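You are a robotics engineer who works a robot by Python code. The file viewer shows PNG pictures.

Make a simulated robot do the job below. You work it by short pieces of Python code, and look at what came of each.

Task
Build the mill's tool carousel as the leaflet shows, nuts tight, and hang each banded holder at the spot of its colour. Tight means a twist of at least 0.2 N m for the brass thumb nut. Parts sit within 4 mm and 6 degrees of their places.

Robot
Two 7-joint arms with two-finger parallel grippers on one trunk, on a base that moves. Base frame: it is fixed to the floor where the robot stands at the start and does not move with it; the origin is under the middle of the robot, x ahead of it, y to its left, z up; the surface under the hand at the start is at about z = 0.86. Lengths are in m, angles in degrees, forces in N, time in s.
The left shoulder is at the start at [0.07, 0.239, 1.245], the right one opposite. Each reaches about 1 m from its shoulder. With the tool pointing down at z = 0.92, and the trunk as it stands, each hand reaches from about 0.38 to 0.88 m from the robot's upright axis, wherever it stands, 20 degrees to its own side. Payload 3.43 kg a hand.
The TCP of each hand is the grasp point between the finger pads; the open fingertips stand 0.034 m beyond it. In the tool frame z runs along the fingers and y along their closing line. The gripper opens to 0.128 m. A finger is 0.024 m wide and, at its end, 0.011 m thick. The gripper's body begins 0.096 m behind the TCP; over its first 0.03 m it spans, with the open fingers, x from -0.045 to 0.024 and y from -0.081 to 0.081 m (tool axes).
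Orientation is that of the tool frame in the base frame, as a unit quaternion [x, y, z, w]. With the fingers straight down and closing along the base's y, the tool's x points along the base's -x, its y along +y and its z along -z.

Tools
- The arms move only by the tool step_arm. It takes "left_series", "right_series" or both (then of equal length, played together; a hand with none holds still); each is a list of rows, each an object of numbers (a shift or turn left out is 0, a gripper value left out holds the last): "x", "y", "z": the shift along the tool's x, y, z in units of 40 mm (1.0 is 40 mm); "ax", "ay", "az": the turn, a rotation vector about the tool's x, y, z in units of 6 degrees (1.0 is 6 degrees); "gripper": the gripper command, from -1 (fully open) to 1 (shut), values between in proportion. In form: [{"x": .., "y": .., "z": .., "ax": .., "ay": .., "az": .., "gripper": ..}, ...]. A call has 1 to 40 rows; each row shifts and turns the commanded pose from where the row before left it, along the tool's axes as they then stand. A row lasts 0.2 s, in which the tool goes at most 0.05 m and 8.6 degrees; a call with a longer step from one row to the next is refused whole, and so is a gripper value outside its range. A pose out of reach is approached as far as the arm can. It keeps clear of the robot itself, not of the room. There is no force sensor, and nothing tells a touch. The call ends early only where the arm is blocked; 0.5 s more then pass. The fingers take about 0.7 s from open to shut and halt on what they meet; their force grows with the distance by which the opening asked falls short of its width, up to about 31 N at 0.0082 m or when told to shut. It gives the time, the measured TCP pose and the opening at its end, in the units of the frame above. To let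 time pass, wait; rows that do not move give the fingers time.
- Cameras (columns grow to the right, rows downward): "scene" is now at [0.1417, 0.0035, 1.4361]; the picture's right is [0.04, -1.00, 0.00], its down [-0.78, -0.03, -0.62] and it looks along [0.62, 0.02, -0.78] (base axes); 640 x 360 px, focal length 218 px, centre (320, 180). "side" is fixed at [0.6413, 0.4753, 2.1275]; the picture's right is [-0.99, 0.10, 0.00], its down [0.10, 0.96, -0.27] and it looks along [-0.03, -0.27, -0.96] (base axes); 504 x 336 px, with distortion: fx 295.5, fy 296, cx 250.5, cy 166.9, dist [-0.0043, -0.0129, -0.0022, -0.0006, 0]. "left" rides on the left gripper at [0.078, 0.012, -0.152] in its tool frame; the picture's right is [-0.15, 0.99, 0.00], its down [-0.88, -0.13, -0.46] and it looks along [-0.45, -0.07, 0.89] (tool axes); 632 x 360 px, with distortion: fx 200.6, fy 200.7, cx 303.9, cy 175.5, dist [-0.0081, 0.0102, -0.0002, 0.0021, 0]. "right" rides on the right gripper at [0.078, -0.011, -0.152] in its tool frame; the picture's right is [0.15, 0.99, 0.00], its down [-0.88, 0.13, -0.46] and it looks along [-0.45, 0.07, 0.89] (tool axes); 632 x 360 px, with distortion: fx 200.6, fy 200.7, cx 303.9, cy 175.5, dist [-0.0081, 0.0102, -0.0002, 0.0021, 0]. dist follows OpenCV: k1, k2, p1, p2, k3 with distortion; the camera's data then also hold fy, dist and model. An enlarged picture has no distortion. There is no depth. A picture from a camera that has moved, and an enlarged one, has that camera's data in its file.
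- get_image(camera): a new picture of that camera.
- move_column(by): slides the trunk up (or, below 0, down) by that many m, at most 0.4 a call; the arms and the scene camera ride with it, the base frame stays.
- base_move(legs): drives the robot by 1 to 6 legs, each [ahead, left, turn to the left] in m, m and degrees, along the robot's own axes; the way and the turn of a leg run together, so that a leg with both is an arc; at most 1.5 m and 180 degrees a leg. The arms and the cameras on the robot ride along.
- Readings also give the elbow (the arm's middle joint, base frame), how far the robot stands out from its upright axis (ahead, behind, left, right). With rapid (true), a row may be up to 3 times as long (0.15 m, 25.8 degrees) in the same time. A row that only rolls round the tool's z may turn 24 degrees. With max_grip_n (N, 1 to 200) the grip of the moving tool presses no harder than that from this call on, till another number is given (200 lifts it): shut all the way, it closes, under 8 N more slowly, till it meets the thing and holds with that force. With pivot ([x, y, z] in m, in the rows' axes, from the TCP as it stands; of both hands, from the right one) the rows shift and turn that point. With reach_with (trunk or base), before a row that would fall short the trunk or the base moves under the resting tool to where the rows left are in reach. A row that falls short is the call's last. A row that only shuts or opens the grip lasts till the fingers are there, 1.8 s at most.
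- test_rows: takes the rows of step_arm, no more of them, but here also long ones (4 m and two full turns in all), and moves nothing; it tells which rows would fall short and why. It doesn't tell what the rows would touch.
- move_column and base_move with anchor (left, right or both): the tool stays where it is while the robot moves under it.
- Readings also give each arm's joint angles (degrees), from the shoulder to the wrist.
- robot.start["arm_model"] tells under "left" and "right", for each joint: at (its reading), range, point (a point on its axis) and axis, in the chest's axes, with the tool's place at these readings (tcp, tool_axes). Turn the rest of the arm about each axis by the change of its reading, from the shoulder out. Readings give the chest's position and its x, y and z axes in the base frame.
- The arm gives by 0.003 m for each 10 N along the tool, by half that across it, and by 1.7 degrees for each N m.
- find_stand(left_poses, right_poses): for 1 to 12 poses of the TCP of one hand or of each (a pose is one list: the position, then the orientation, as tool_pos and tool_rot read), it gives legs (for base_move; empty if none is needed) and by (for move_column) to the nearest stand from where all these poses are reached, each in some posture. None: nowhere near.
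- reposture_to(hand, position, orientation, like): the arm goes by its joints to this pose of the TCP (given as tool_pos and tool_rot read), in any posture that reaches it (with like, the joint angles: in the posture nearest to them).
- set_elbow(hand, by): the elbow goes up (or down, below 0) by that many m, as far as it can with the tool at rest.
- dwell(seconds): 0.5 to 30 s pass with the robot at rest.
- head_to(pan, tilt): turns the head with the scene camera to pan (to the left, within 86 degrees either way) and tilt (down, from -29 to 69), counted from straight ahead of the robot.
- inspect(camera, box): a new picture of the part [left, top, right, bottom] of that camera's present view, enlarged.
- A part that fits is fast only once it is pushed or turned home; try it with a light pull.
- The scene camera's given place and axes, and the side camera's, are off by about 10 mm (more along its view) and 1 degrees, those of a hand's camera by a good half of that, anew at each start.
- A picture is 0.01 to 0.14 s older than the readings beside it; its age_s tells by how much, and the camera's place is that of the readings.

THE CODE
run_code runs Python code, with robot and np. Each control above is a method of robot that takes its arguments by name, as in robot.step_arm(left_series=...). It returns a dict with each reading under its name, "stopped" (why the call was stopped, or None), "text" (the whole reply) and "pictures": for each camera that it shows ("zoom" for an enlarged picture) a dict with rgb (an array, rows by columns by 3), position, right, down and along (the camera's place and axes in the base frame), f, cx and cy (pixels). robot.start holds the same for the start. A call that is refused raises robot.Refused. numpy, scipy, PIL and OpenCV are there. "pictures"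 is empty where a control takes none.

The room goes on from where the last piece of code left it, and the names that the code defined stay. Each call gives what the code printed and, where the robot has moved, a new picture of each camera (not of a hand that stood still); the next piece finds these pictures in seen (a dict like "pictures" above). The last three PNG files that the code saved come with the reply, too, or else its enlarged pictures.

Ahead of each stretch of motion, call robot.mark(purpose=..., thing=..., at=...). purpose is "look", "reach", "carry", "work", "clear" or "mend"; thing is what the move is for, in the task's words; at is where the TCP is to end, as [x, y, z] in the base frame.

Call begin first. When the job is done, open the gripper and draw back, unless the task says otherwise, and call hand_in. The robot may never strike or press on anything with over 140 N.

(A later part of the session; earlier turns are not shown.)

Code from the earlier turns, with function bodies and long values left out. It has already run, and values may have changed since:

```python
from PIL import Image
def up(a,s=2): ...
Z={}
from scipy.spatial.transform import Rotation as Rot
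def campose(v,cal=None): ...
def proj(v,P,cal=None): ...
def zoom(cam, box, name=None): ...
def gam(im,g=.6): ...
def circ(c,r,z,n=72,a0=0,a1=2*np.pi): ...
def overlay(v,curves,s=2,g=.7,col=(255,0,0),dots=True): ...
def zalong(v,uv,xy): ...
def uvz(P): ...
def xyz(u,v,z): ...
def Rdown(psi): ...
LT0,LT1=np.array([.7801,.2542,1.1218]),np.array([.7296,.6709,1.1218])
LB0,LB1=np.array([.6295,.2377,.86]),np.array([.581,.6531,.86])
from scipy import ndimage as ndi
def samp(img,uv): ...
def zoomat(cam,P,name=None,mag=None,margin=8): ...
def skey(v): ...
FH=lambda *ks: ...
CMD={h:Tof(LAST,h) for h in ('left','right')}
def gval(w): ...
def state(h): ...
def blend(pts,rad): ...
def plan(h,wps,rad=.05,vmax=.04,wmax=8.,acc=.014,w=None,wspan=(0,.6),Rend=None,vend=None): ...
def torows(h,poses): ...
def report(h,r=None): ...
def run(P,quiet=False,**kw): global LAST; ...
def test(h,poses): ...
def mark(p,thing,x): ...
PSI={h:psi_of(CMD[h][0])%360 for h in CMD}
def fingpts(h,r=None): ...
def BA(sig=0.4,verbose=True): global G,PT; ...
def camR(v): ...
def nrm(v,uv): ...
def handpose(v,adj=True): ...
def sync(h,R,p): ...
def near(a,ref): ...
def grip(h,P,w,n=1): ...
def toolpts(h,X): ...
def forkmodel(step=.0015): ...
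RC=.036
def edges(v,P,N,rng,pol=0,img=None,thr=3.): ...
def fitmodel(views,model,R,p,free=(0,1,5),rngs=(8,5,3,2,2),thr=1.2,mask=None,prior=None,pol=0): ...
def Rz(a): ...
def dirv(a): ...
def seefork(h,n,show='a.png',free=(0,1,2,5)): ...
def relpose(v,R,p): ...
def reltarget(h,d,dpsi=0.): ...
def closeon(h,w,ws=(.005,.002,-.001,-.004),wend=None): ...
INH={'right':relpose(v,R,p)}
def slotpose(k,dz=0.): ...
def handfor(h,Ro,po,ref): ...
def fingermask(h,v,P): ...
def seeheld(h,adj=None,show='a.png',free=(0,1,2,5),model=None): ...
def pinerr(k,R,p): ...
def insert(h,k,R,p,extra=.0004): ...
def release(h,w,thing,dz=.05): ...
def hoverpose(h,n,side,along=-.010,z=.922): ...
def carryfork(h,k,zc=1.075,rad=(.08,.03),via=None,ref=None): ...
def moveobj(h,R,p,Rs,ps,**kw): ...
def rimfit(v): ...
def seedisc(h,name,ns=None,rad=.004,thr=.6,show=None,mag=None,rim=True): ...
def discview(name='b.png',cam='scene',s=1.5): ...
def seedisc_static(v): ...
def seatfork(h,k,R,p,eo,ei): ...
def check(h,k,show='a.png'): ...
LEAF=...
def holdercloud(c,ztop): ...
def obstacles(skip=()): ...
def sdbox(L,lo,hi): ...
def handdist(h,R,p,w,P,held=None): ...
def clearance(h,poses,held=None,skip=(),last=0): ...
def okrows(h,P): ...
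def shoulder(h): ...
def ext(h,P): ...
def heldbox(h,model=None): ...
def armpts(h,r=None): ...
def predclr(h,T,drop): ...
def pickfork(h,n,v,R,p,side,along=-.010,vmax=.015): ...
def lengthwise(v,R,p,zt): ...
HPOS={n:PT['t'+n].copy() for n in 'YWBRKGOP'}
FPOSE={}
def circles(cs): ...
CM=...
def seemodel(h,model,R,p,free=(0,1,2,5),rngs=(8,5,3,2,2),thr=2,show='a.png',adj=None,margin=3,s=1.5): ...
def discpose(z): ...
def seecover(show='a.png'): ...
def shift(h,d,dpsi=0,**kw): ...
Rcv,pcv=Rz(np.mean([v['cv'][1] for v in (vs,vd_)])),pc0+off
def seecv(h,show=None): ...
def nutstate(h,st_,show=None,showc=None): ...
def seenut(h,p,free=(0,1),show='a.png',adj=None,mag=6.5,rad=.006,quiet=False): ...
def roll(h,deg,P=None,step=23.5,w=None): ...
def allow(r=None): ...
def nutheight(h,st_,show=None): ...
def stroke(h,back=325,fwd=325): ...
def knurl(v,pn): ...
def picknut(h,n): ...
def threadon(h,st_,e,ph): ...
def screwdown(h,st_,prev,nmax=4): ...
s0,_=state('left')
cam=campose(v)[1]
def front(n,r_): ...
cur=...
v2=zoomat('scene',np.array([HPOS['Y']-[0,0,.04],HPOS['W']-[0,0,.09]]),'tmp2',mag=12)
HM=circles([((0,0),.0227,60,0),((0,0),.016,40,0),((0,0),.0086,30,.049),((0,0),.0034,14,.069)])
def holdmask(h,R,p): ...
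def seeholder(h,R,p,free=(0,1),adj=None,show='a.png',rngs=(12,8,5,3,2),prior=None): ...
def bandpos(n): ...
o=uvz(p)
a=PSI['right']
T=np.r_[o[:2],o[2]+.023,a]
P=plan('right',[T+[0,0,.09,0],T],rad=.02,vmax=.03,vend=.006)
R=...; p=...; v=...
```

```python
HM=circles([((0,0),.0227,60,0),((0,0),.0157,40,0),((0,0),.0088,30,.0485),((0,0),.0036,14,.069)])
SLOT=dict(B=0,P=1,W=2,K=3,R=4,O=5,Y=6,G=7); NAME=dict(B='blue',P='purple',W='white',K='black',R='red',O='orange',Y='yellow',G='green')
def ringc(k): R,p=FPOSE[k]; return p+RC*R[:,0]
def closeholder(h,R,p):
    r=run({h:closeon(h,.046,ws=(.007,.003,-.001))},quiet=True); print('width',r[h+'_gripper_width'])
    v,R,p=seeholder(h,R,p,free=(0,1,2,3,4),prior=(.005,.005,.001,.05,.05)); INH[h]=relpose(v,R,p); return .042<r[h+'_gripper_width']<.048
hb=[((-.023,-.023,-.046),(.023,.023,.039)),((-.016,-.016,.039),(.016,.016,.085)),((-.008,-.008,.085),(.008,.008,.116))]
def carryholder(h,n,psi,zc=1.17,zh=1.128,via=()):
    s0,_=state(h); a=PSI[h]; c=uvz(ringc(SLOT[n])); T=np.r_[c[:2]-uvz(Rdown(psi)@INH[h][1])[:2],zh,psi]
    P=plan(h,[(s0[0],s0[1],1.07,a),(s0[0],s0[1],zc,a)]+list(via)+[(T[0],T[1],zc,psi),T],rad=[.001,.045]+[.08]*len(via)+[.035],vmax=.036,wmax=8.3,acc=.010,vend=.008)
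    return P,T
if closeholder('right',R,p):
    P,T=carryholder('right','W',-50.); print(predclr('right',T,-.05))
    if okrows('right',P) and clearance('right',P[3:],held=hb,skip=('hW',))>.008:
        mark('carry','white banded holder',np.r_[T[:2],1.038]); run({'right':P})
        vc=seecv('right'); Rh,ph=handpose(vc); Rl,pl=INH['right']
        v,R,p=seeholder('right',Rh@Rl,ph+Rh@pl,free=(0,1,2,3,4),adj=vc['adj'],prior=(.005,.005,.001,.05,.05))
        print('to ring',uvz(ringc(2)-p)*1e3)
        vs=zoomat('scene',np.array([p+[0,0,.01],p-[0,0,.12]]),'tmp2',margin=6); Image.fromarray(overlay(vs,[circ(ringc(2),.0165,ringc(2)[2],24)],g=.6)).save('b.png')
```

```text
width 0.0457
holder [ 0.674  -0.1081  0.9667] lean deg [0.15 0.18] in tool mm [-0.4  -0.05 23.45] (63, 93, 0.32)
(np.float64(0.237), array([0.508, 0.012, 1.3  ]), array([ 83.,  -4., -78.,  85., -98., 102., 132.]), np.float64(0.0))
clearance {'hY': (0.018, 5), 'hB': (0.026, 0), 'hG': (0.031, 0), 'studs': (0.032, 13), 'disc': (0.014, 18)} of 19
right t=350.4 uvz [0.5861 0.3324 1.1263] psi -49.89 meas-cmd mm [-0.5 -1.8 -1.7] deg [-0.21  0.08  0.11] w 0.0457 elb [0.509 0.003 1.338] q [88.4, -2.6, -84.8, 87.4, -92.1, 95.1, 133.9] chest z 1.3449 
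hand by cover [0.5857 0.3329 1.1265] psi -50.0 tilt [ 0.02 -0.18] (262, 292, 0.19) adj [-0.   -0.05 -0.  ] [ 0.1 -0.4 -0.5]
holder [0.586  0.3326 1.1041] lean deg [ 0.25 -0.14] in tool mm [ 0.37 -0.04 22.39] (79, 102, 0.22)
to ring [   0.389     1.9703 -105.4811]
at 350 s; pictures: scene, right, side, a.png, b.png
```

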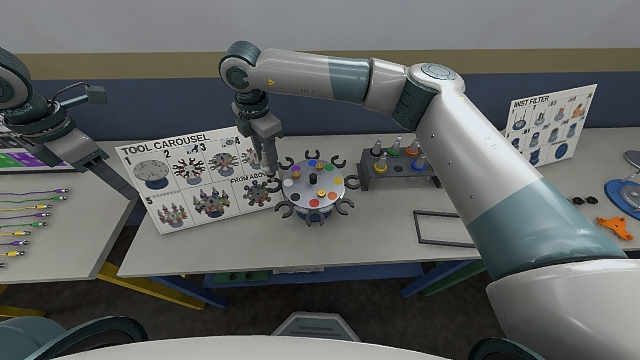

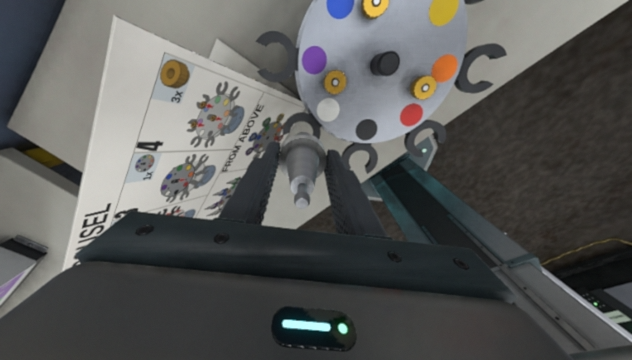

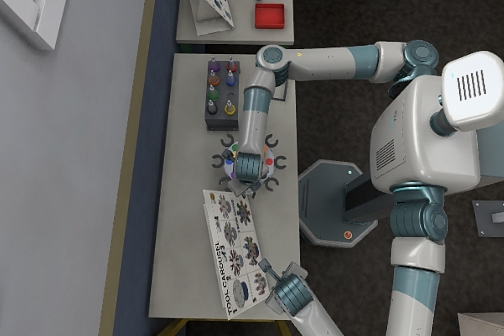

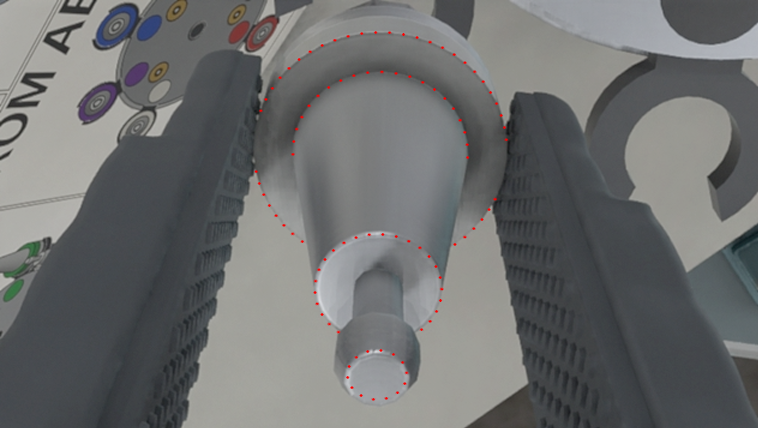

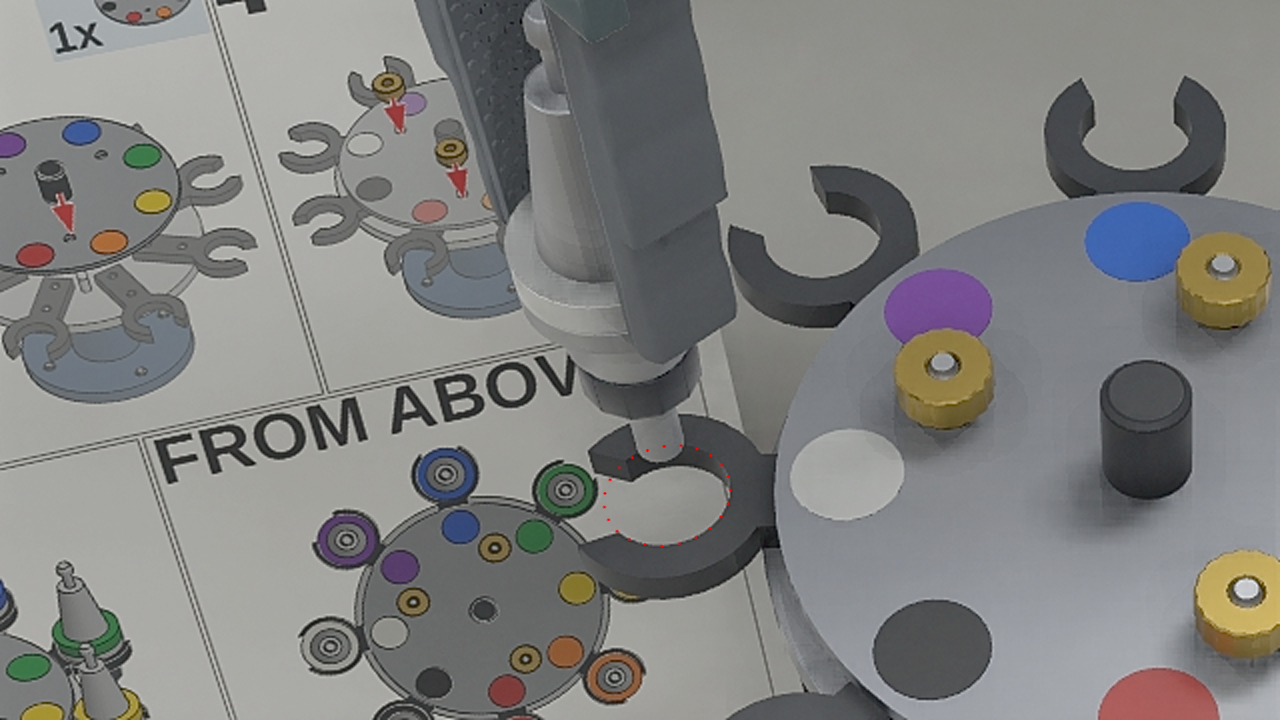

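```python
def holdstate(h,n,show=None):
    vc=seecv(h); Rh,ph=handpose(vc); Rl,pl=INH[h]
    v,R,p=seeholder(h,Rh@Rl,ph+Rh@pl,free=(0,1,2,3,4),adj=vc['adj'],prior=(.005,.005,.001,.05,.05),show=show); INH[h]=relpose(v,R,p)
    c=ringc(SLOT[n]); e=uvz(c-(p-R[:,2]*.04)); e[2]=c[2]+.016-p[2]; print('   to seat mm',(e*1e3).round(2),'hand-cmd z %.1f'%((ph-CMD[h][1])[2]*1e3)); return e,R,p
def seatholder(h,n,e,dpsi=0.):
    if e[2]<-.06 or np.linalg.norm(e[:2])>.001:
        run({h:shift(h,[e[0]*.9,e[1]*.9,min(0,e[2]+.050)],dpsi,vmax=.015,wmax=6,acc=.007)},quiet=True); e,R,p=holdstate(h,n)
    if np.linalg.norm(e[:2])>.0022: print('not lined up'); return False
    s0,_=state(h); a=PSI[h]; keep=Rot.from_matrix(Rdown(a).T@CMD[h][0]).as_rotvec(); d=e[:2]*.8
    run({h:plan(h,[np.r_[s0+[d[0],d[1],-.003],a],np.r_[s0+[d[0],d[1],e[2]-.0008],a]],rad=.001,vmax=.009,acc=.005,vend=.003,Rend=keep)},quiet=True)
    e,R,p=holdstate(h,n,'a.png'); return abs(e[2])<.0025
e=uvz(ringc(2)-p); e[2]+=.016
ok=seatholder('right','W',e,dpsi=-18); print(ok); report('right')
vs=zoomat('scene',np.array([ringc(2)+[0,0,.06],ringc(2)-[0,0,.06]]),'tmp2',margin=6); Image.fromarray(up(gam(vs['rgb'],.6),1.5)).save('b.png')
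```

```text
hand by cover [0.5871 0.3342 1.0878] psi -67.9 tilt [-0.01 -0.06] (216, 235, 0.2) adj [-0.06  0.04  0.04] [ 0.6 -1.6  1.2]
holder [0.587  0.334  1.0644] lean deg [0.21 0.73] in tool mm [ 0.17  0.16 23.33] (62, 96, 0.42)
   to seat mm [ -0.47   1.07 -49.78] hand-cmd z -0.7
hand by cover [0.5868 0.335  1.0396] psi -67.8 tilt [-0.   -0.04] (196, 211, 0.21) adj [0.   0.05 0.04] [ 1.6  0.  -0.1]
holder [0.5863 0.3354 1.0152] lean deg [0.22 0.64] in tool mm [-0.56  0.27 24.41] (48, 73, 0.4)
   to seat mm [ 0.19 -0.36 -0.52] hand-cmd z 1.7
True
right t=353.7 uvz [0.586  0.335  1.0394] psi -67.80 meas-cmd mm [-0.6 -1.8  1.5] deg [0.  0.  0.2] w 0.0457 elb [0.506 0.002 1.282] q [81.6, -2.8, -89.8, 86.0, -98.7, 89.9, 150.7] chest z 1.3451
at 354 s; pictures: scene, right, side, a.png, b.png
```

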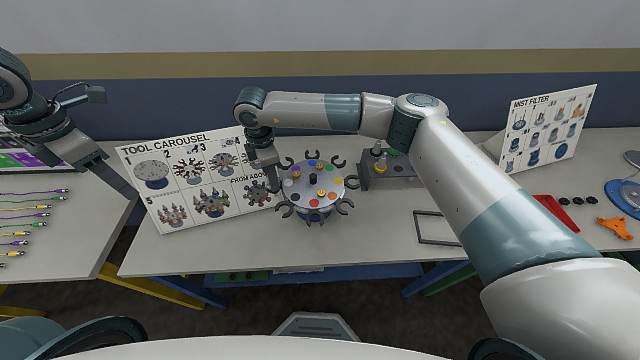

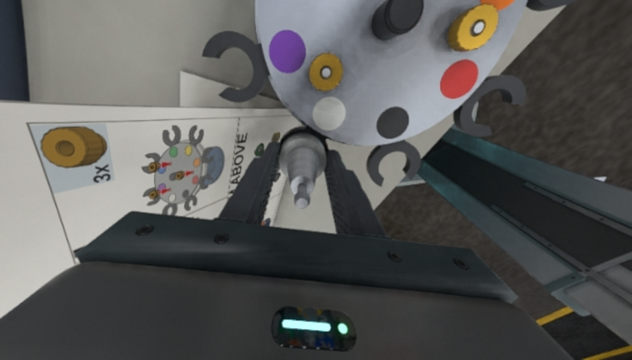

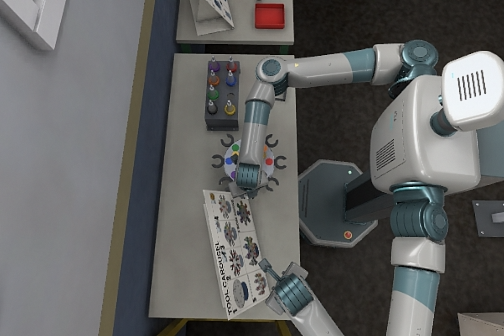

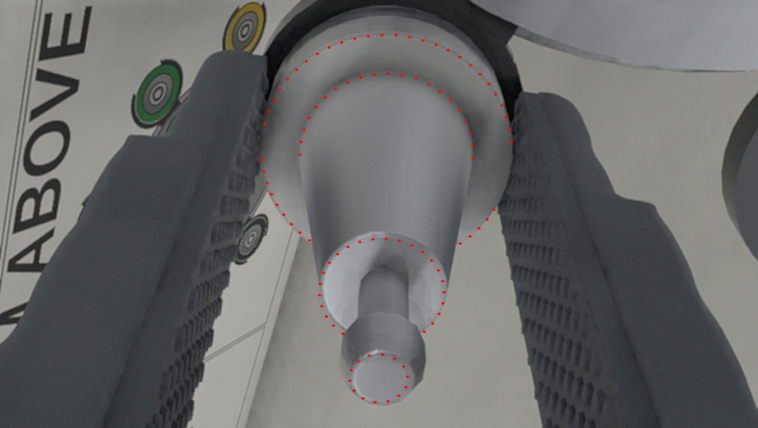

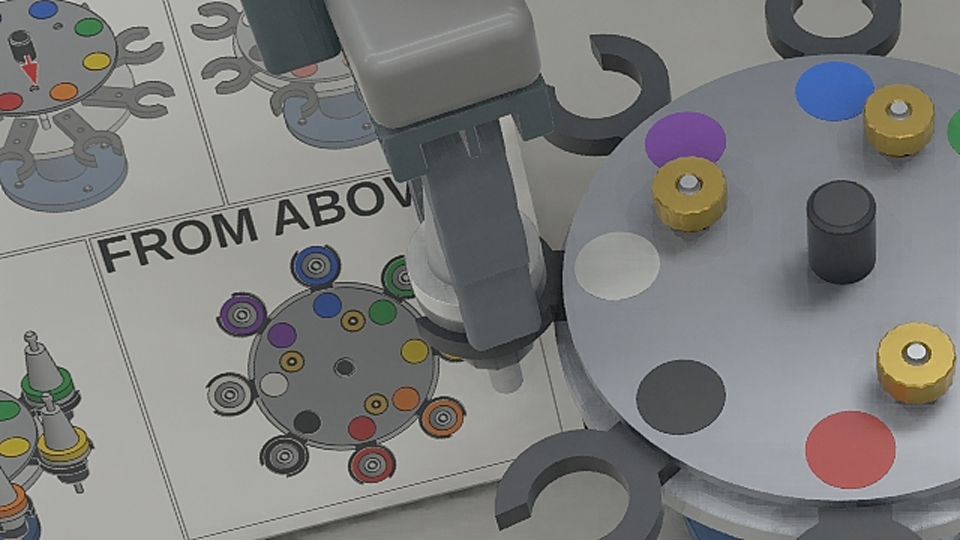

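```python
def holdstate(h,n,show=None):
    vc=seecv(h); Rh,ph=handpose(vc); Rl,pl=INH[h]
    v,R,p=seeholder(h,Rh@Rl,ph+Rh@pl,free=(0,1,3,4),adj=vc['adj'],show=show); INH[h]=relpose(v,R,p)
    c=ringc(SLOT[n]); e=uvz(c-(p-R[:,2]*.04)); e[2]=c[2]+.016-p[2]; print('   to seat mm',(e*1e3).round(2),'hand-cmd z %.1f'%((ph-CMD[h][1])[2]*1e3)); return e,R,p
def closeholder(h,R,p):
    r=run({h:closeon(h,.046,ws=(.007,.003,-.001))},quiet=True); print('width',r[h+'_gripper_width'])
    v,R,p=seeholder(h,R,p,free=(0,1,3,4),show=None); INH[h]=relpose(v,R,p); return .042<r[h+'_gripper_width']<.048
def nextholder(prev,n,psi,zc=1.145):
    h='right'; release(h,.058,NAME[prev]+' banded holder'); HPOS[prev]=ringc(SLOT[prev])+[0,0,.085]
    s0,_=state(h); a=PSI[h]; o=uvz(bandpos(n)); T=np.r_[o[:2],o[2]+.023,psi]
    P=plan(h,[(s0[0],s0[1],zc,a),(T[0],T[1],zc-.015,psi),T+[0,0,.03,0]],rad=[.03,.045],vend=.007)
    if not(okrows(h,P) and clearance(h,P)>.003): return None
    mark('reach',NAME[n]+' banded holder',T); run({h:P})
    v,R,p=seeholder(h,np.eye(3),bandpos(n),show=None); sync(h,*handpose(v)); o=uvz(p)
    run({h:plan(h,[np.r_[o[:2],o[2]+.04,psi],np.r_[o[:2],o[2]+.023,psi]],rad=.005,vmax=.012,acc=.006)},quiet=True)
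    v,R,p=seeholder(h,R,p,show='b.png'); Rl,pl=relpose(v,R,p)
    if np.abs(pl[:2]).max()>.003: print('off centre'); return None
    return R,p
def doholder(n,RP,psi,zc=1.17,via=()):
    h='right'
    if RP is None or not closeholder(h,*RP): return False
    P,T=carryholder(h,n,psi,zc=zc,zh=1.09,via=via)
    if not(okrows(h,P) and clearance(h,P[3:],held=hb,skip=('h'+n,'disc'))>.008): return False
    mark('carry',NAME[n]+' banded holder',np.r_[T[:2],1.038]); run({h:P})
    e,R,p=holdstate(h,n)
    if np.linalg.norm(e[:2])>.006: print('far off'); return False
    ok=seatholder(h,n,e); c=ringc(SLOT[n])
    vs=zoomat('scene',circ(pcv,.16,pcv[2]+.02),'tmp2',margin=4); Image.fromarray(up(gam(vs['rgb'],.65),1.5)).save('b.png'); return ok
def seatholder(h,n,e,dpsi=0.):
    if e[2]<-.06 or np.linalg.norm(e[:2])>.0022:
        run({h:shift(h,[e[0]*.9,e[1]*.9,min(0,e[2]+.048)],dpsi,vmax=.015,wmax=6,acc=.007)},quiet=True); e,R,p=holdstate(h,n)
    if np.linalg.norm(e[:2])>.0022: print('not lined up'); return False
    s0,_=state(h); a=PSI[h]; keep=Rot.from_matrix(Rdown(a).T@CMD[h][0]).as_rotvec(); d=e[:2]*.85
    run({h:plan(h,[np.r_[s0+[d[0],d[1],-.003],a],np.r_[s0+[d[0],d[1],e[2]-.0005],a]],rad=.001,vmax=.009,acc=.005,vend=.003,Rend=keep)},quiet=True)
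    e,R,p=holdstate(h,n,'a.png'); return abs(e[2])<.0025
RP=nextholder('W','K',-45.)
vs=zoomat('scene',circ(pcv,.16,pcv[2]+.02),'tmp2',margin=4); Image.fromarray(up(gam(vs['rgb'],.65),1.5)).save('a.png')
```

```text
clearance {'leaf': (0.041, 0), 'hY': (0.03, 18), 'hW': (0.006, 0), 'hK': (0.016, 18), 'hG': (0.025, 18), 'disc': (0.01, 0)} of 19
right t=358.6 uvz [ 0.7487 -0.0405  1.0184] psi -44.87 meas-cmd mm [-1.  -2.7 -1.6] deg [-0.15 -0.07  0.13] w 0.0577 elb [ 0.455 -0.216  1.281] q [80.5, 27.2, -86.0, 69.7, -98.1, 86.5, 81.5] chest z 1.3454 
holder [ 0.7498 -0.0378  0.967 ] lean deg [0. 0.] in tool mm [-0.76 -2.03 52.44] (59, 95, 0.53)
holder [ 0.7499 -0.0383  0.967 ] lean deg [0. 0.] in tool mm [ 0.19  0.22 22.64] (48, 98, 0.79)
at 360 s; pictures: scene, right, side, b.png, a.png
```

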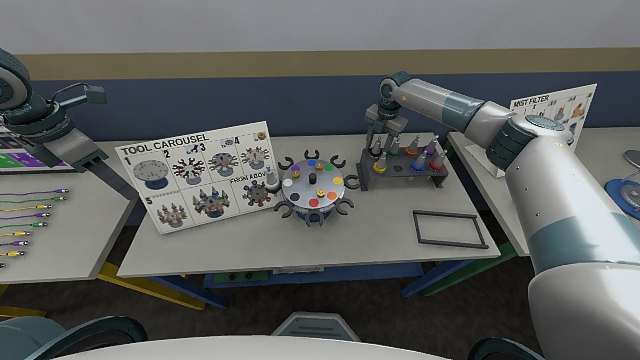

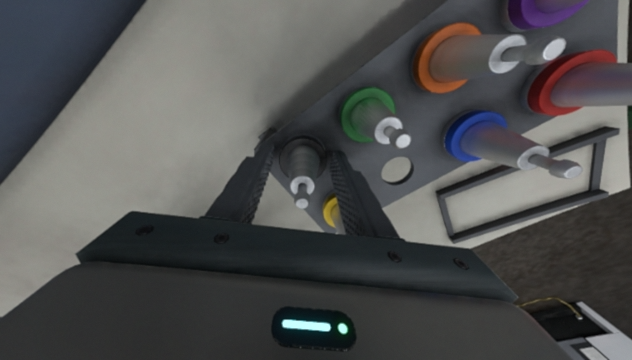

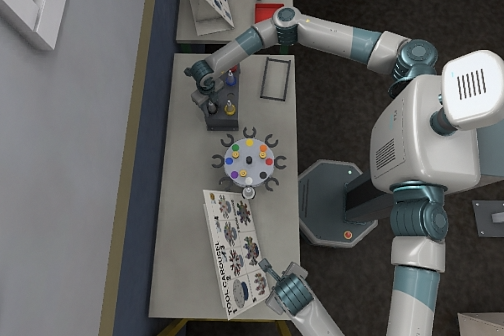

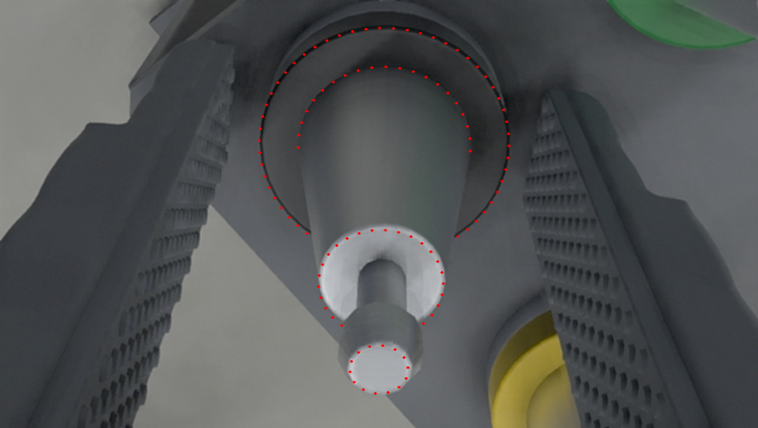

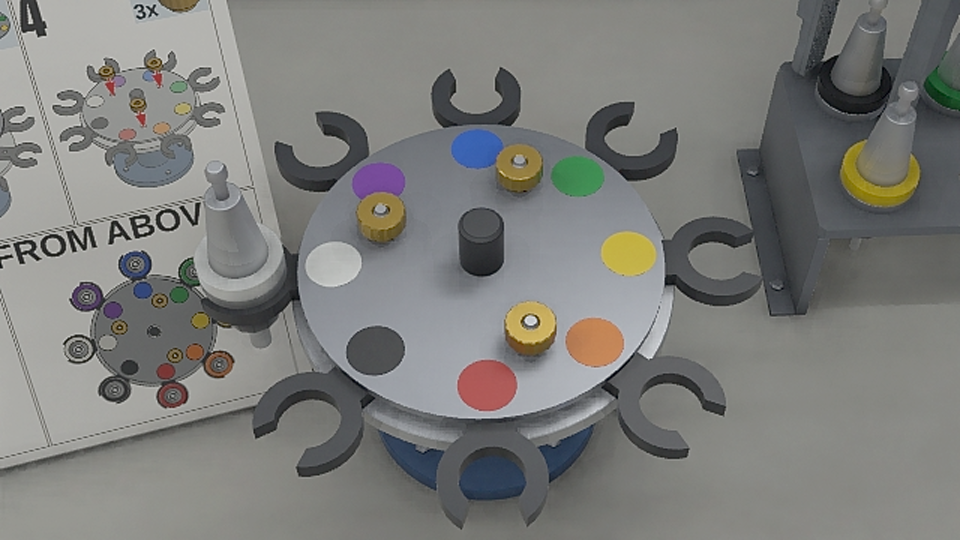

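```python
ok=doholder('K',RP,-45.); print(ok)
```

```text
width 0.0458
holder [ 0.7493 -0.0383  0.967 ] lean deg [0.04 0.29] in tool mm [ 0.07 -0.02 23.32] (56, 91, 0.46)
clearance {'hY': (0.031, 0), 'hG': (0.025, 0), 'studs': (0.044, 11)} of 19
right t=366.4 uvz [0.4985 0.2975 1.0906] psi -44.87 meas-cmd mm [2.5 0.6 0.6] deg [0.04 0.11 0.13] w 0.0458 elb [ 0.512 -0.039  1.31 ] q [85.3, 3.1, -87.5, 107.7, -93.9, 93.4, 143.4] chest z 1.343 
hand by cover [0.4976 0.2969 1.0902] psi -44.9 tilt [-0.25  0.05] (178, 197, 0.24) adj [ 0.02  0.05 -0.02] [ 0.2 -0.6 -1.1]
holder [0.498  0.2965 1.0669] lean deg [ 0.39 -0.01] in tool mm [ 0.63 -0.06 23.31] (64, 95, 0.44)
   to seat mm [ -1.61   0.41 -52.22] hand-cmd z 0.2
hand by cover [0.4963 0.2968 1.0399] psi -45.0 tilt [-0.02  0.17] (158, 173, 0.26) adj [ 0.16 -0.02 -0.04] [ 0.7 -1.1 -0.6]
holder [0.4968 0.2965 1.0166] lean deg [ 0.11 -0.1 ] in tool mm [ 0.63 -0.03 23.31] (64, 97, 0.37)
   to seat mm [-0.6   0.41 -1.94] hand-cmd z 2.6
True
at 368 s; pictures: scene, right, side, a.png, b.png
```

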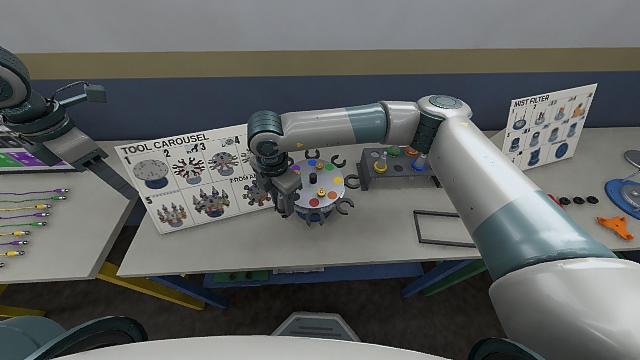

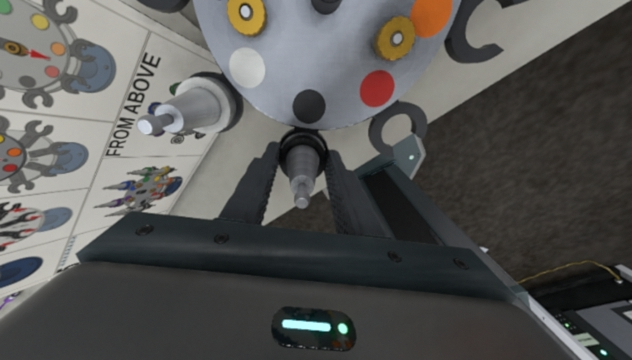

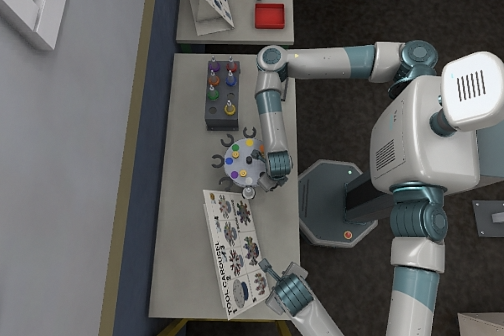

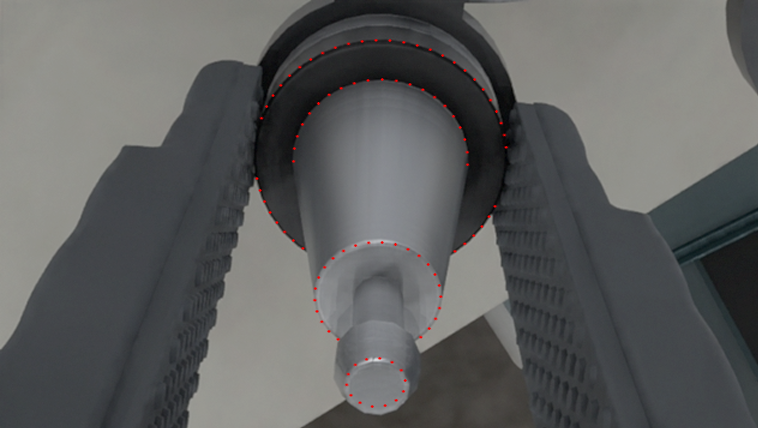

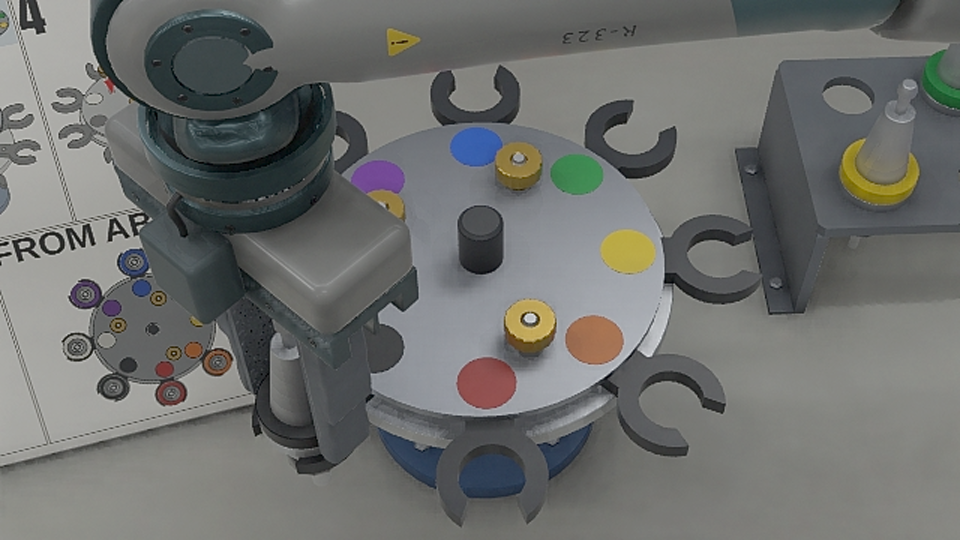

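```python
RP=nextholder('K','R',-40.)
vs=zoomat('scene',circ(pcv,.16,pcv[2]+.02),'tmp2',margin=4)
def checkhung(ns,vs):
    R,p,q=fitmodel([vs],CM,Rcv,pcv,free=(0,1),rngs=(6,4,2),thr=2); vs['adj']=np.r_[0,0,0,pcv-p]
    for n in ns:
        c=ringc(SLOT[n])+[0,0,.016]; R,p,q=fitmodel([vs],HM,np.eye(3),c,free=(0,1),rngs=(5,3,2),mask=holdmask('none',np.eye(3),c),thr=1.2); print(n,(uvz(p-c)*1e3).round(1)[:2],q,end=' | ')
checkhung('WK',vs)
ok=doholder('R',RP,0.); print(ok)
```

```text
clearance {'hW': (0.036, 0), 'hB': (0.022, 22), 'hR': (0.016, 22), 'hK': (0.007, 0), 'hO': (0.045, 22), 'hP': (0.032, 22), 'disc': (0.009, 0)} of 23
right t=374.3 uvz [ 0.6764 -0.2477  1.0188] psi -40.20 meas-cmd mm [ 2.2 -1.2 -1.2] deg [ 0.19 -0.17 -0.2 ] w 0.058 elb [ 0.345 -0.343  1.288] q [78.6, 49.6, -84.0, 77.3, -96.5, 85.3, 61.8] chest z 1.3436 
holder [ 0.6735 -0.2482  0.967 ] lean deg [0. 0.] in tool mm [-0.51  1.63 52.81] (51, 91, 0.55)
holder [ 0.6744 -0.248   0.967 ] lean deg [0. 0.] in tool mm [-0.32 -0.33 23.42] (50, 95, 0.67)
W [0.5 0.7] (96, 109, 0.27) | K [0.8 0.2] (75, 111, 0.41) | width 0.0455
holder [ 0.6732 -0.2487  0.967 ] lean deg [ 0.55 -0.57] in tool mm [-1.05  0.07 23.33] (56, 88, 0.36)
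clearance {'hB': (0.024, 5), 'hP': (0.031, 0)} of 22
right t=383.9 uvz [0.4584 0.208  1.0891] psi 0.20 meas-cmd mm [-2.3  0.6 -0.9] deg [-0.13  0.22  0.2 ] w 0.0455 elb [ 0.494 -0.13   1.31 ] q [84.6, 14.9, -87.8, 122.9, -93.9, 93.6, 101.8] chest z 1.3471 
hand by cover [0.4599 0.2074 1.0897] psi 0.2 tilt [-0.19 -0.15] (155, 195, 0.29) adj [ 0.01  0.02 -0.05] [-0.6 -1.4 -0.7]
holder [0.4595 0.2073 1.0663] lean deg [0.17 0.15] in tool mm [-0.34  0.05 23.33] (57, 89, 0.4)
   to seat mm [  0.21   0.13 -51.68] hand-cmd z -0.3
hand by cover [0.4597 0.2074 1.0398] psi 0.2 tilt [-0.09 -0.19] (158, 174, 0.22) adj [ 0.14 -0.    0.06] [-0.2 -2.3  0.1]
holder [0.4594 0.2072 1.0165] lean deg [-0.07  0.24] in tool mm [-0.32  0.05 23.33] (59, 90, 0.46)
   to seat mm [ 0.19  0.27 -1.84] hand-cmd z 2.0
True
at 386 s; pictures: scene, right, side, a.png, b.png
```

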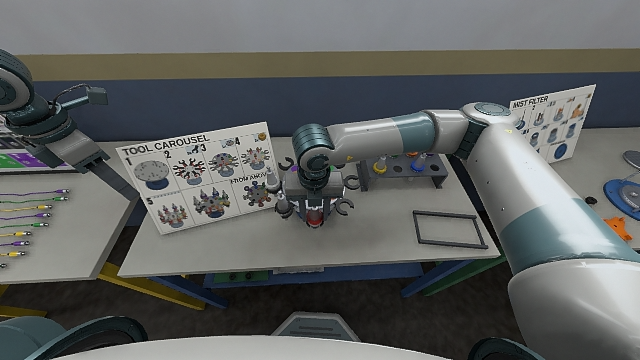

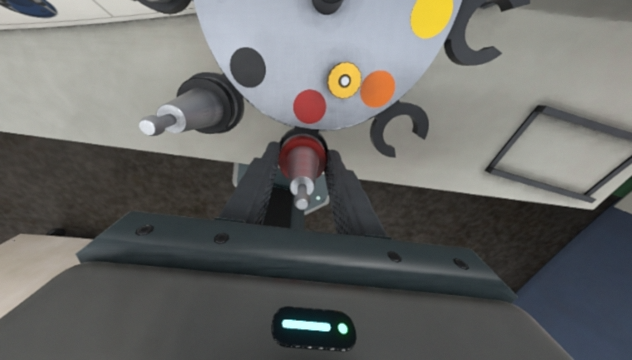

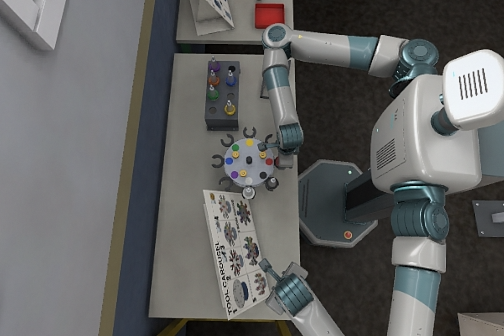

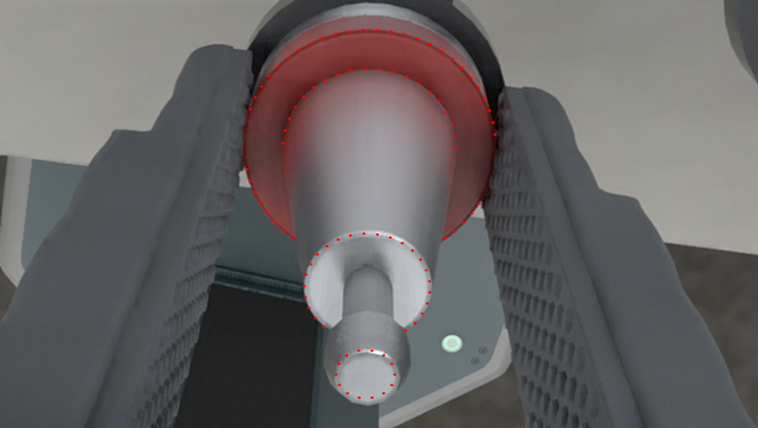

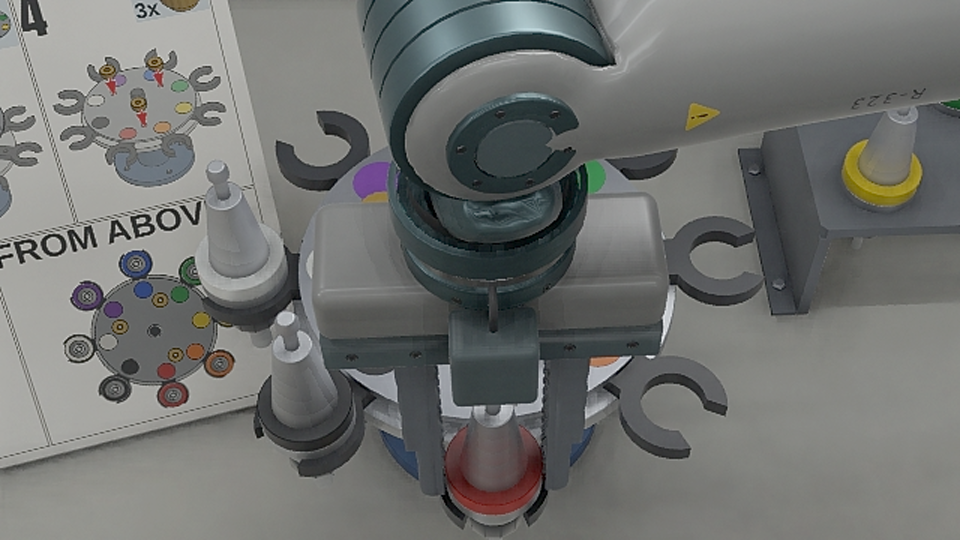

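```python
RP=nextholder('R','O',45.)
checkhung('R',zoomat('scene',circ(pcv,.16,pcv[2]+.02),'tmp2',margin=4))
ok=doholder('O',RP,45.); print(ok)
```

```text
clearance {'hB': (0.03, 20), 'hR': (0.007, 0), 'hK': (0.033, 0), 'hG': (0.026, 20), 'hO': (0.016, 20), 'hP': (0.025, 20), 'disc': (0.01, 0)} of 21
right t=391.6 uvz [ 0.7498 -0.177   1.0195] psi 45.15 meas-cmd mm [ 0.3  0.  -0.5] deg [0.16 0.2  0.15] w 0.0575 elb [ 0.419 -0.268  1.286] q [79.9, 35.4, -84.3, 62.3, -97.2, 86.1, -24.4] chest z 1.3476 
holder [ 0.7503 -0.1786  0.967 ] lean deg [0. 0.] in tool mm [-0.94  0.87 51.53] (43, 99, 0.82)
holder [ 0.7487 -0.1783  0.967 ] lean deg [0. 0.] in tool mm [ 0.01 -0.48 24.53] (50, 95, 0.66)
R [-0.3 -0.2] (88, 111, 0.44) | width 0.0456
holder [ 0.7506 -0.1781  0.967 ] lean deg [0.37 0.38] in tool mm [-0.49 -0.23 23.99] (43, 84, 0.65)
clearance {'hY': (0.027, 7), 'hB': (0.031, 0), 'hG': (0.026, 0), 'hP': (0.023, 0)} of 18
right t=398.8 uvz [0.4983 0.1184 1.0911] psi 44.89 meas-cmd mm [0.8 2.1 1.1] deg [-0.26  0.   -0.11] w 0.0455 elb [ 0.459 -0.217  1.311] q [85.1, 27.6, -86.4, 122.9, -93.0, 93.5, 44.4] chest z 1.34 
hand by cover [0.4987 0.1187 1.09  ] psi 44.9 tilt [-0.12 -0.22] (192, 217, 0.22) adj [-0.04  0.04 -0.03] [-0.7 -0.3 -0.2]
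holder [0.4987 0.1188 1.066 ] lean deg [0.46 0.63] in tool mm [ 0.2  -0.11 23.98] (59, 82, 0.36)
   to seat mm [ -1.39  -2.23 -51.38] hand-cmd z 0.0
hand by cover [0.497  0.1168 1.0873] psi 44.9 tilt [-0.09 -0.21] (184, 214, 0.22) adj [-0.15  0.06  0.06] [-0.6  0.   0.2]
holder [0.497  0.1169 1.0633] lean deg [0.38 0.58] in tool mm [ 0.19 -0.05 23.99] (65, 89, 0.34)
   to seat mm [  0.2   -0.32 -48.67] hand-cmd z 0.7
hand by cover [0.4967 0.1162 1.0415] psi 44.8 tilt [-0.09 -0.16] (156, 187, 0.25) adj [ 0.02  0.07 -0.03] [ 0.1 -0.3 -0.3]
holder [0.4968 0.1164 1.0175] lean deg [0.36 0.49] in tool mm [ 0.24 -0.08 23.99] (63, 89, 0.28)
   to seat mm [ 0.43  0.1  -2.88] hand-cmd z 4.1
False
at 401 s; pictures: scene, right, side, a.png, b.png
```

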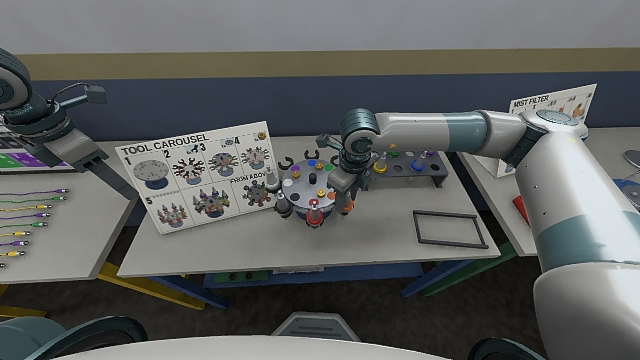

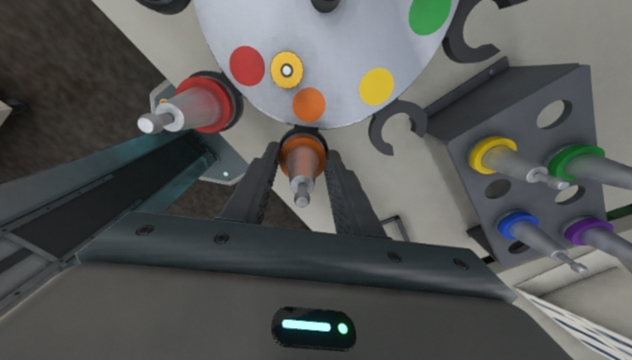

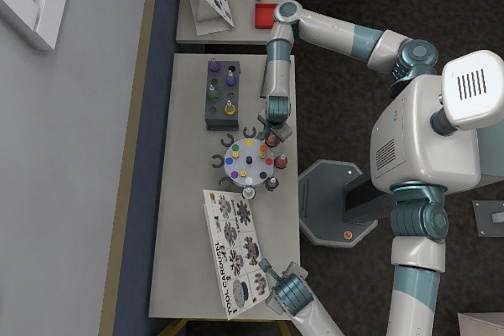

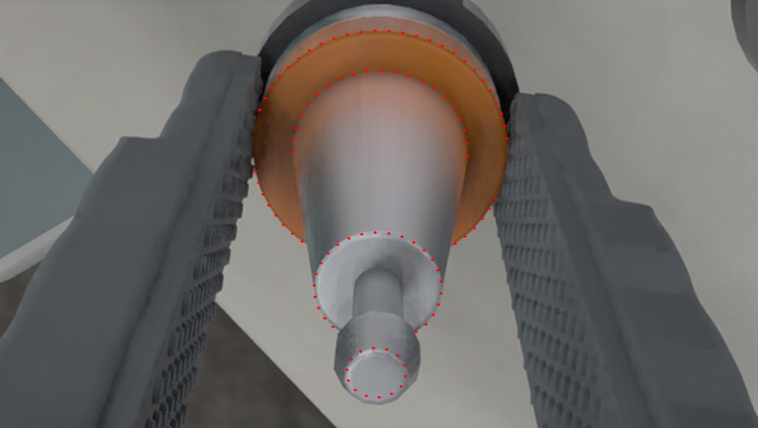

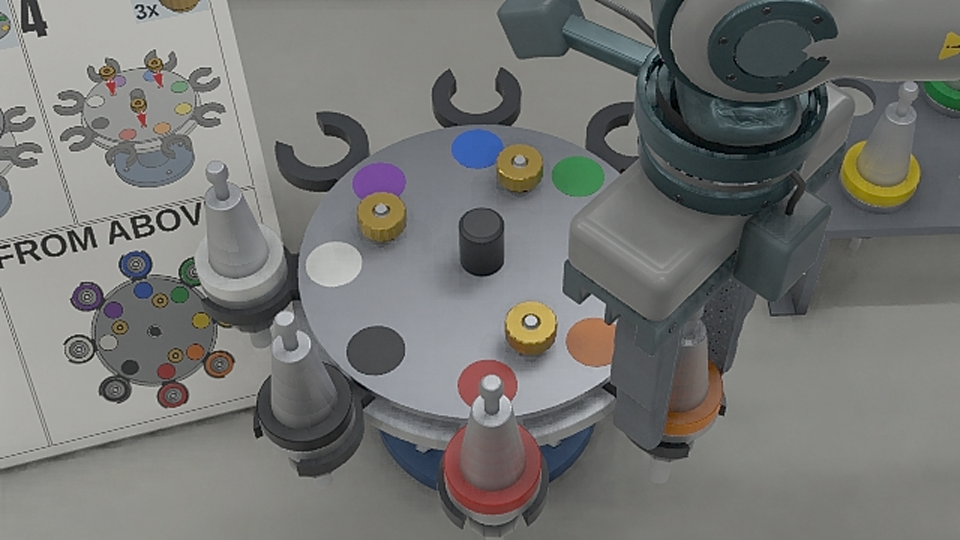

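```python
def holdstate(h,n,show=None):
    vc=seecv(h); Rh,ph=handpose(vc); Rl,pl=INH[h]
    v,R,p=seeholder(h,Rh@Rl,ph+Rh@pl,free=(0,1,3,4),adj=vc['adj'],show=show); INH[h]=relpose(v,R,p)
    c=ringc(SLOT[n]); e=uvz(c-(p-R[:,2]*.04)); e[2]=c[2]+.0172-p[2]; print('   to seat mm',(e*1e3).round(2),'hand-cmd z %.1f'%((ph-CMD[h][1])[2]*1e3)); return e,R,p
RP=nextholder('O','Y',70.)
checkhung('O',zoomat('scene',circ(pcv,.16,pcv[2]+.02),'tmp2',margin=4))
ok=doholder('Y',RP,90.); print(ok)
```

```text
clearance {'hY': (0.016, 14), 'hR': (0.037, 0), 'hG': (0.045, 14), 'hO': (0.006, 0), 'disc': (0.009, 0)} of 15
right t=405.4 uvz [ 0.672  -0.038   1.0215] psi 69.60 meas-cmd mm [-1.6 -0.3  1.5] deg [-0.16  0.02 -0.4 ] w 0.0574 elb [ 0.424 -0.266  1.282] q [79.1, 35.3, -86.3, 89.3, -99.0, 87.3, -21.6] chest z 1.3484 
holder [ 0.6736 -0.037   0.967 ] lean deg [0. 0.] in tool mm [-1.02  0.34 54.63] (55, 94, 0.58)
holder [ 0.6747 -0.0373  0.967 ] lean deg [0. 0.] in tool mm [ 0.77  0.73 23.03] (53, 91, 0.54)
O [-0.3 -0.3] (96, 110, 0.28) | width 0.0457
holder [ 0.6736 -0.0376  0.967 ] lean deg [0.32 0.08] in tool mm [ 0.46 -0.11 22.31] (43, 88, 0.72)
clearance {} of 12
right t=411.7 uvz [0.5869 0.0782 1.09  ] psi 90.03 meas-cmd mm [-0.2 -1.   0. ] deg [-0.09  0.08  0.03] w 0.0455 elb [ 0.448 -0.231  1.311] q [84.3, 29.9, -85.4, 108.3, -94.3, 93.3, -17.8] chest z 1.3471 
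hand by cover [0.5866 0.0783 1.0898] psi 90.1 tilt [-0.02 -0.19] (173, 194, 0.2) adj [ 0.   -0.1   0.06] [ 0.8 -0.5 -0.8]
holder [0.5865 0.0793 1.0675] lean deg [0.16 0.51] in tool mm [ 1.07 -0.07 22.31] (64, 91, 0.34)
   to seat mm [  0.66   0.65 -51.67] hand-cmd z -0.2
hand by cover [0.5874 0.0785 1.0394] psi 90.0 tilt [ 0.03 -0.17] (148, 171, 0.23) adj [-0.05  0.03  0.05] [ 0.4 -0.3 -0.7]
holder [0.5873 0.0795 1.0171] lean deg [0.13 0.47] in tool mm [ 1.09 -0.06 22.31] (62, 90, 0.35)
   to seat mm [-0.2   0.45 -1.22] hand-cmd z 1.6
True
at 414 s; pictures: scene, right, side, a.png, b.png
```

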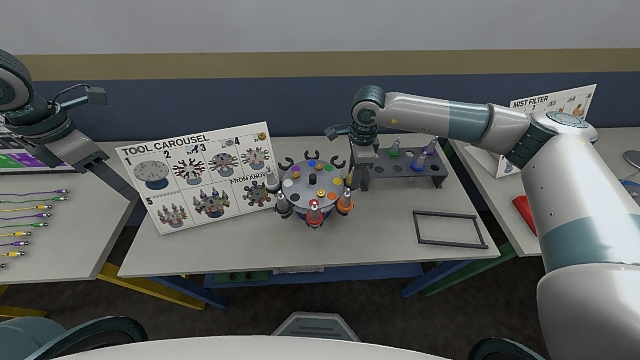

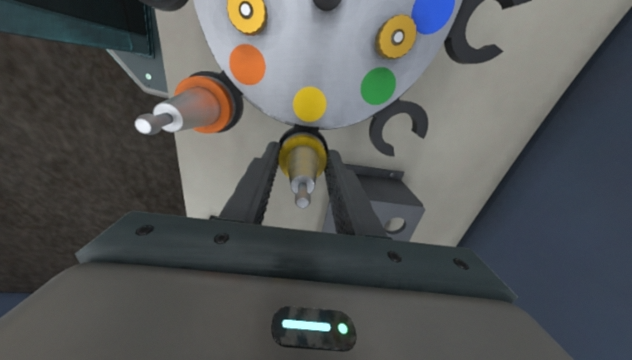

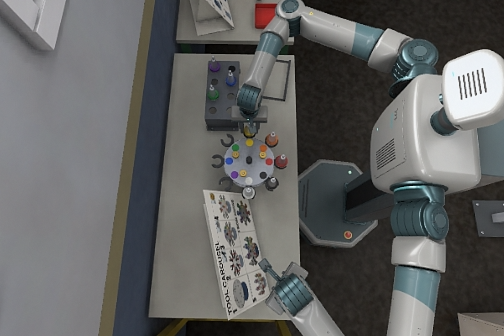

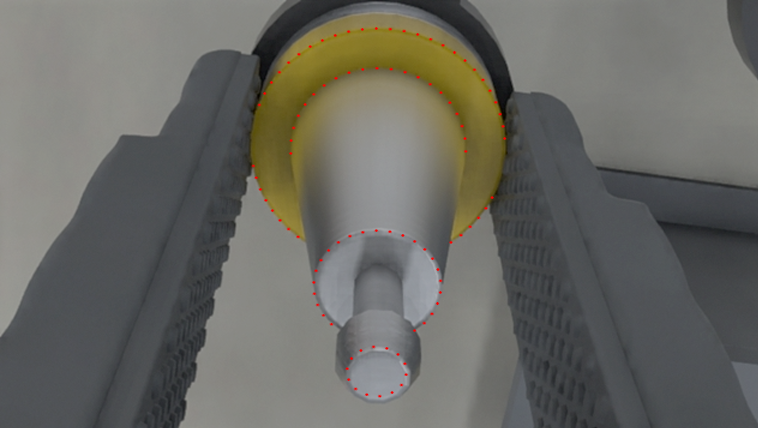

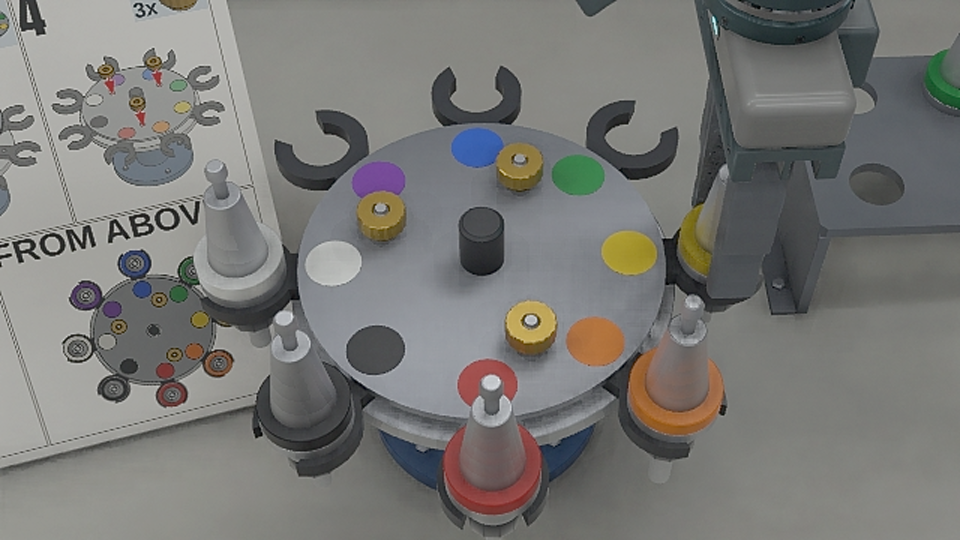

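```python
RP=nextholder('Y','P',150.)
checkhung('Y',zoomat('scene',circ(pcv,.16,pcv[2]+.02),'tmp2',margin=4))
c=uvz(ringc(1))
for ps in (215,222,228):
    print(ps,predclr('right',np.r_[c[:2],1.04,ps],-.02)[2],[round(handdist('right',Rdown(ps),xyz(c[0],c[1],1.039),w,LEAF),4) for w in (.046,.056)])
print('holder to leaflet',min(np.linalg.norm((LEAF[(LEAF[:,2]>z0)&(LEAF[:,2]<z1)]-ringc(1))[:,:2],axis=1).min()-r_ for z0,z1,r_ in [(.999,1.2,.023),(.95,1.2,.0155),(.92,1.2,.008)]))
vs=zoomat('side',np.array([ringc(1),LT0,LB0]),'tmp2',margin=4); s=np.linspace(0,1,30)[:,None]
Image.fromarray(overlay(vs,[LT0*s+LB0*(1-s)],s=1.5)).save('a.png')
```

```text
clearance {'hY': (0.006, 0), 'hO': (0.035, 0), 'hP': (0.016, 17), 'disc': (0.01, 0)} of 18
right t=419.1 uvz [ 0.7493 -0.2468  1.0203] psi 150.00 meas-cmd mm [-0.2  0.   0.3] deg [-0.05 -0.22 -0.  ] w 0.0577 elb [ 0.409 -0.283  1.294] q [80.1, 38.2, -84.2, 55.9, -96.3, 85.0, -138.4] chest z 1.3457 
holder [ 0.7487 -0.2474  0.967 ] lean deg [0. 0.] in tool mm [ 1.05 -1.21 51.11] (47, 88, 0.61)
holder [ 0.75  -0.248  0.967] lean deg [0. 0.] in tool mm [-0.91 -0.2  26.03] (45, 94, 0.71)
Y [ 0.8 -0.8] (96, 109, 0.21) | 215 [  83.   -3.  -90.   68.  -97.   88. -149.] [np.float64(0.0074), np.float64(0.0074)]
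222 [  83.   -3.  -90.   68.  -97.   88. -156.] [np.float64(0.0107), np.float64(0.0108)]
228 [  83.   -3.  -90.   68.  -97.   88. -162.] [np.float64(0.0132), np.float64(0.0133)]
holder to leaflet 0.012210526632369385
at 420 s; pictures: scene, right, side, b.png, a.png
```

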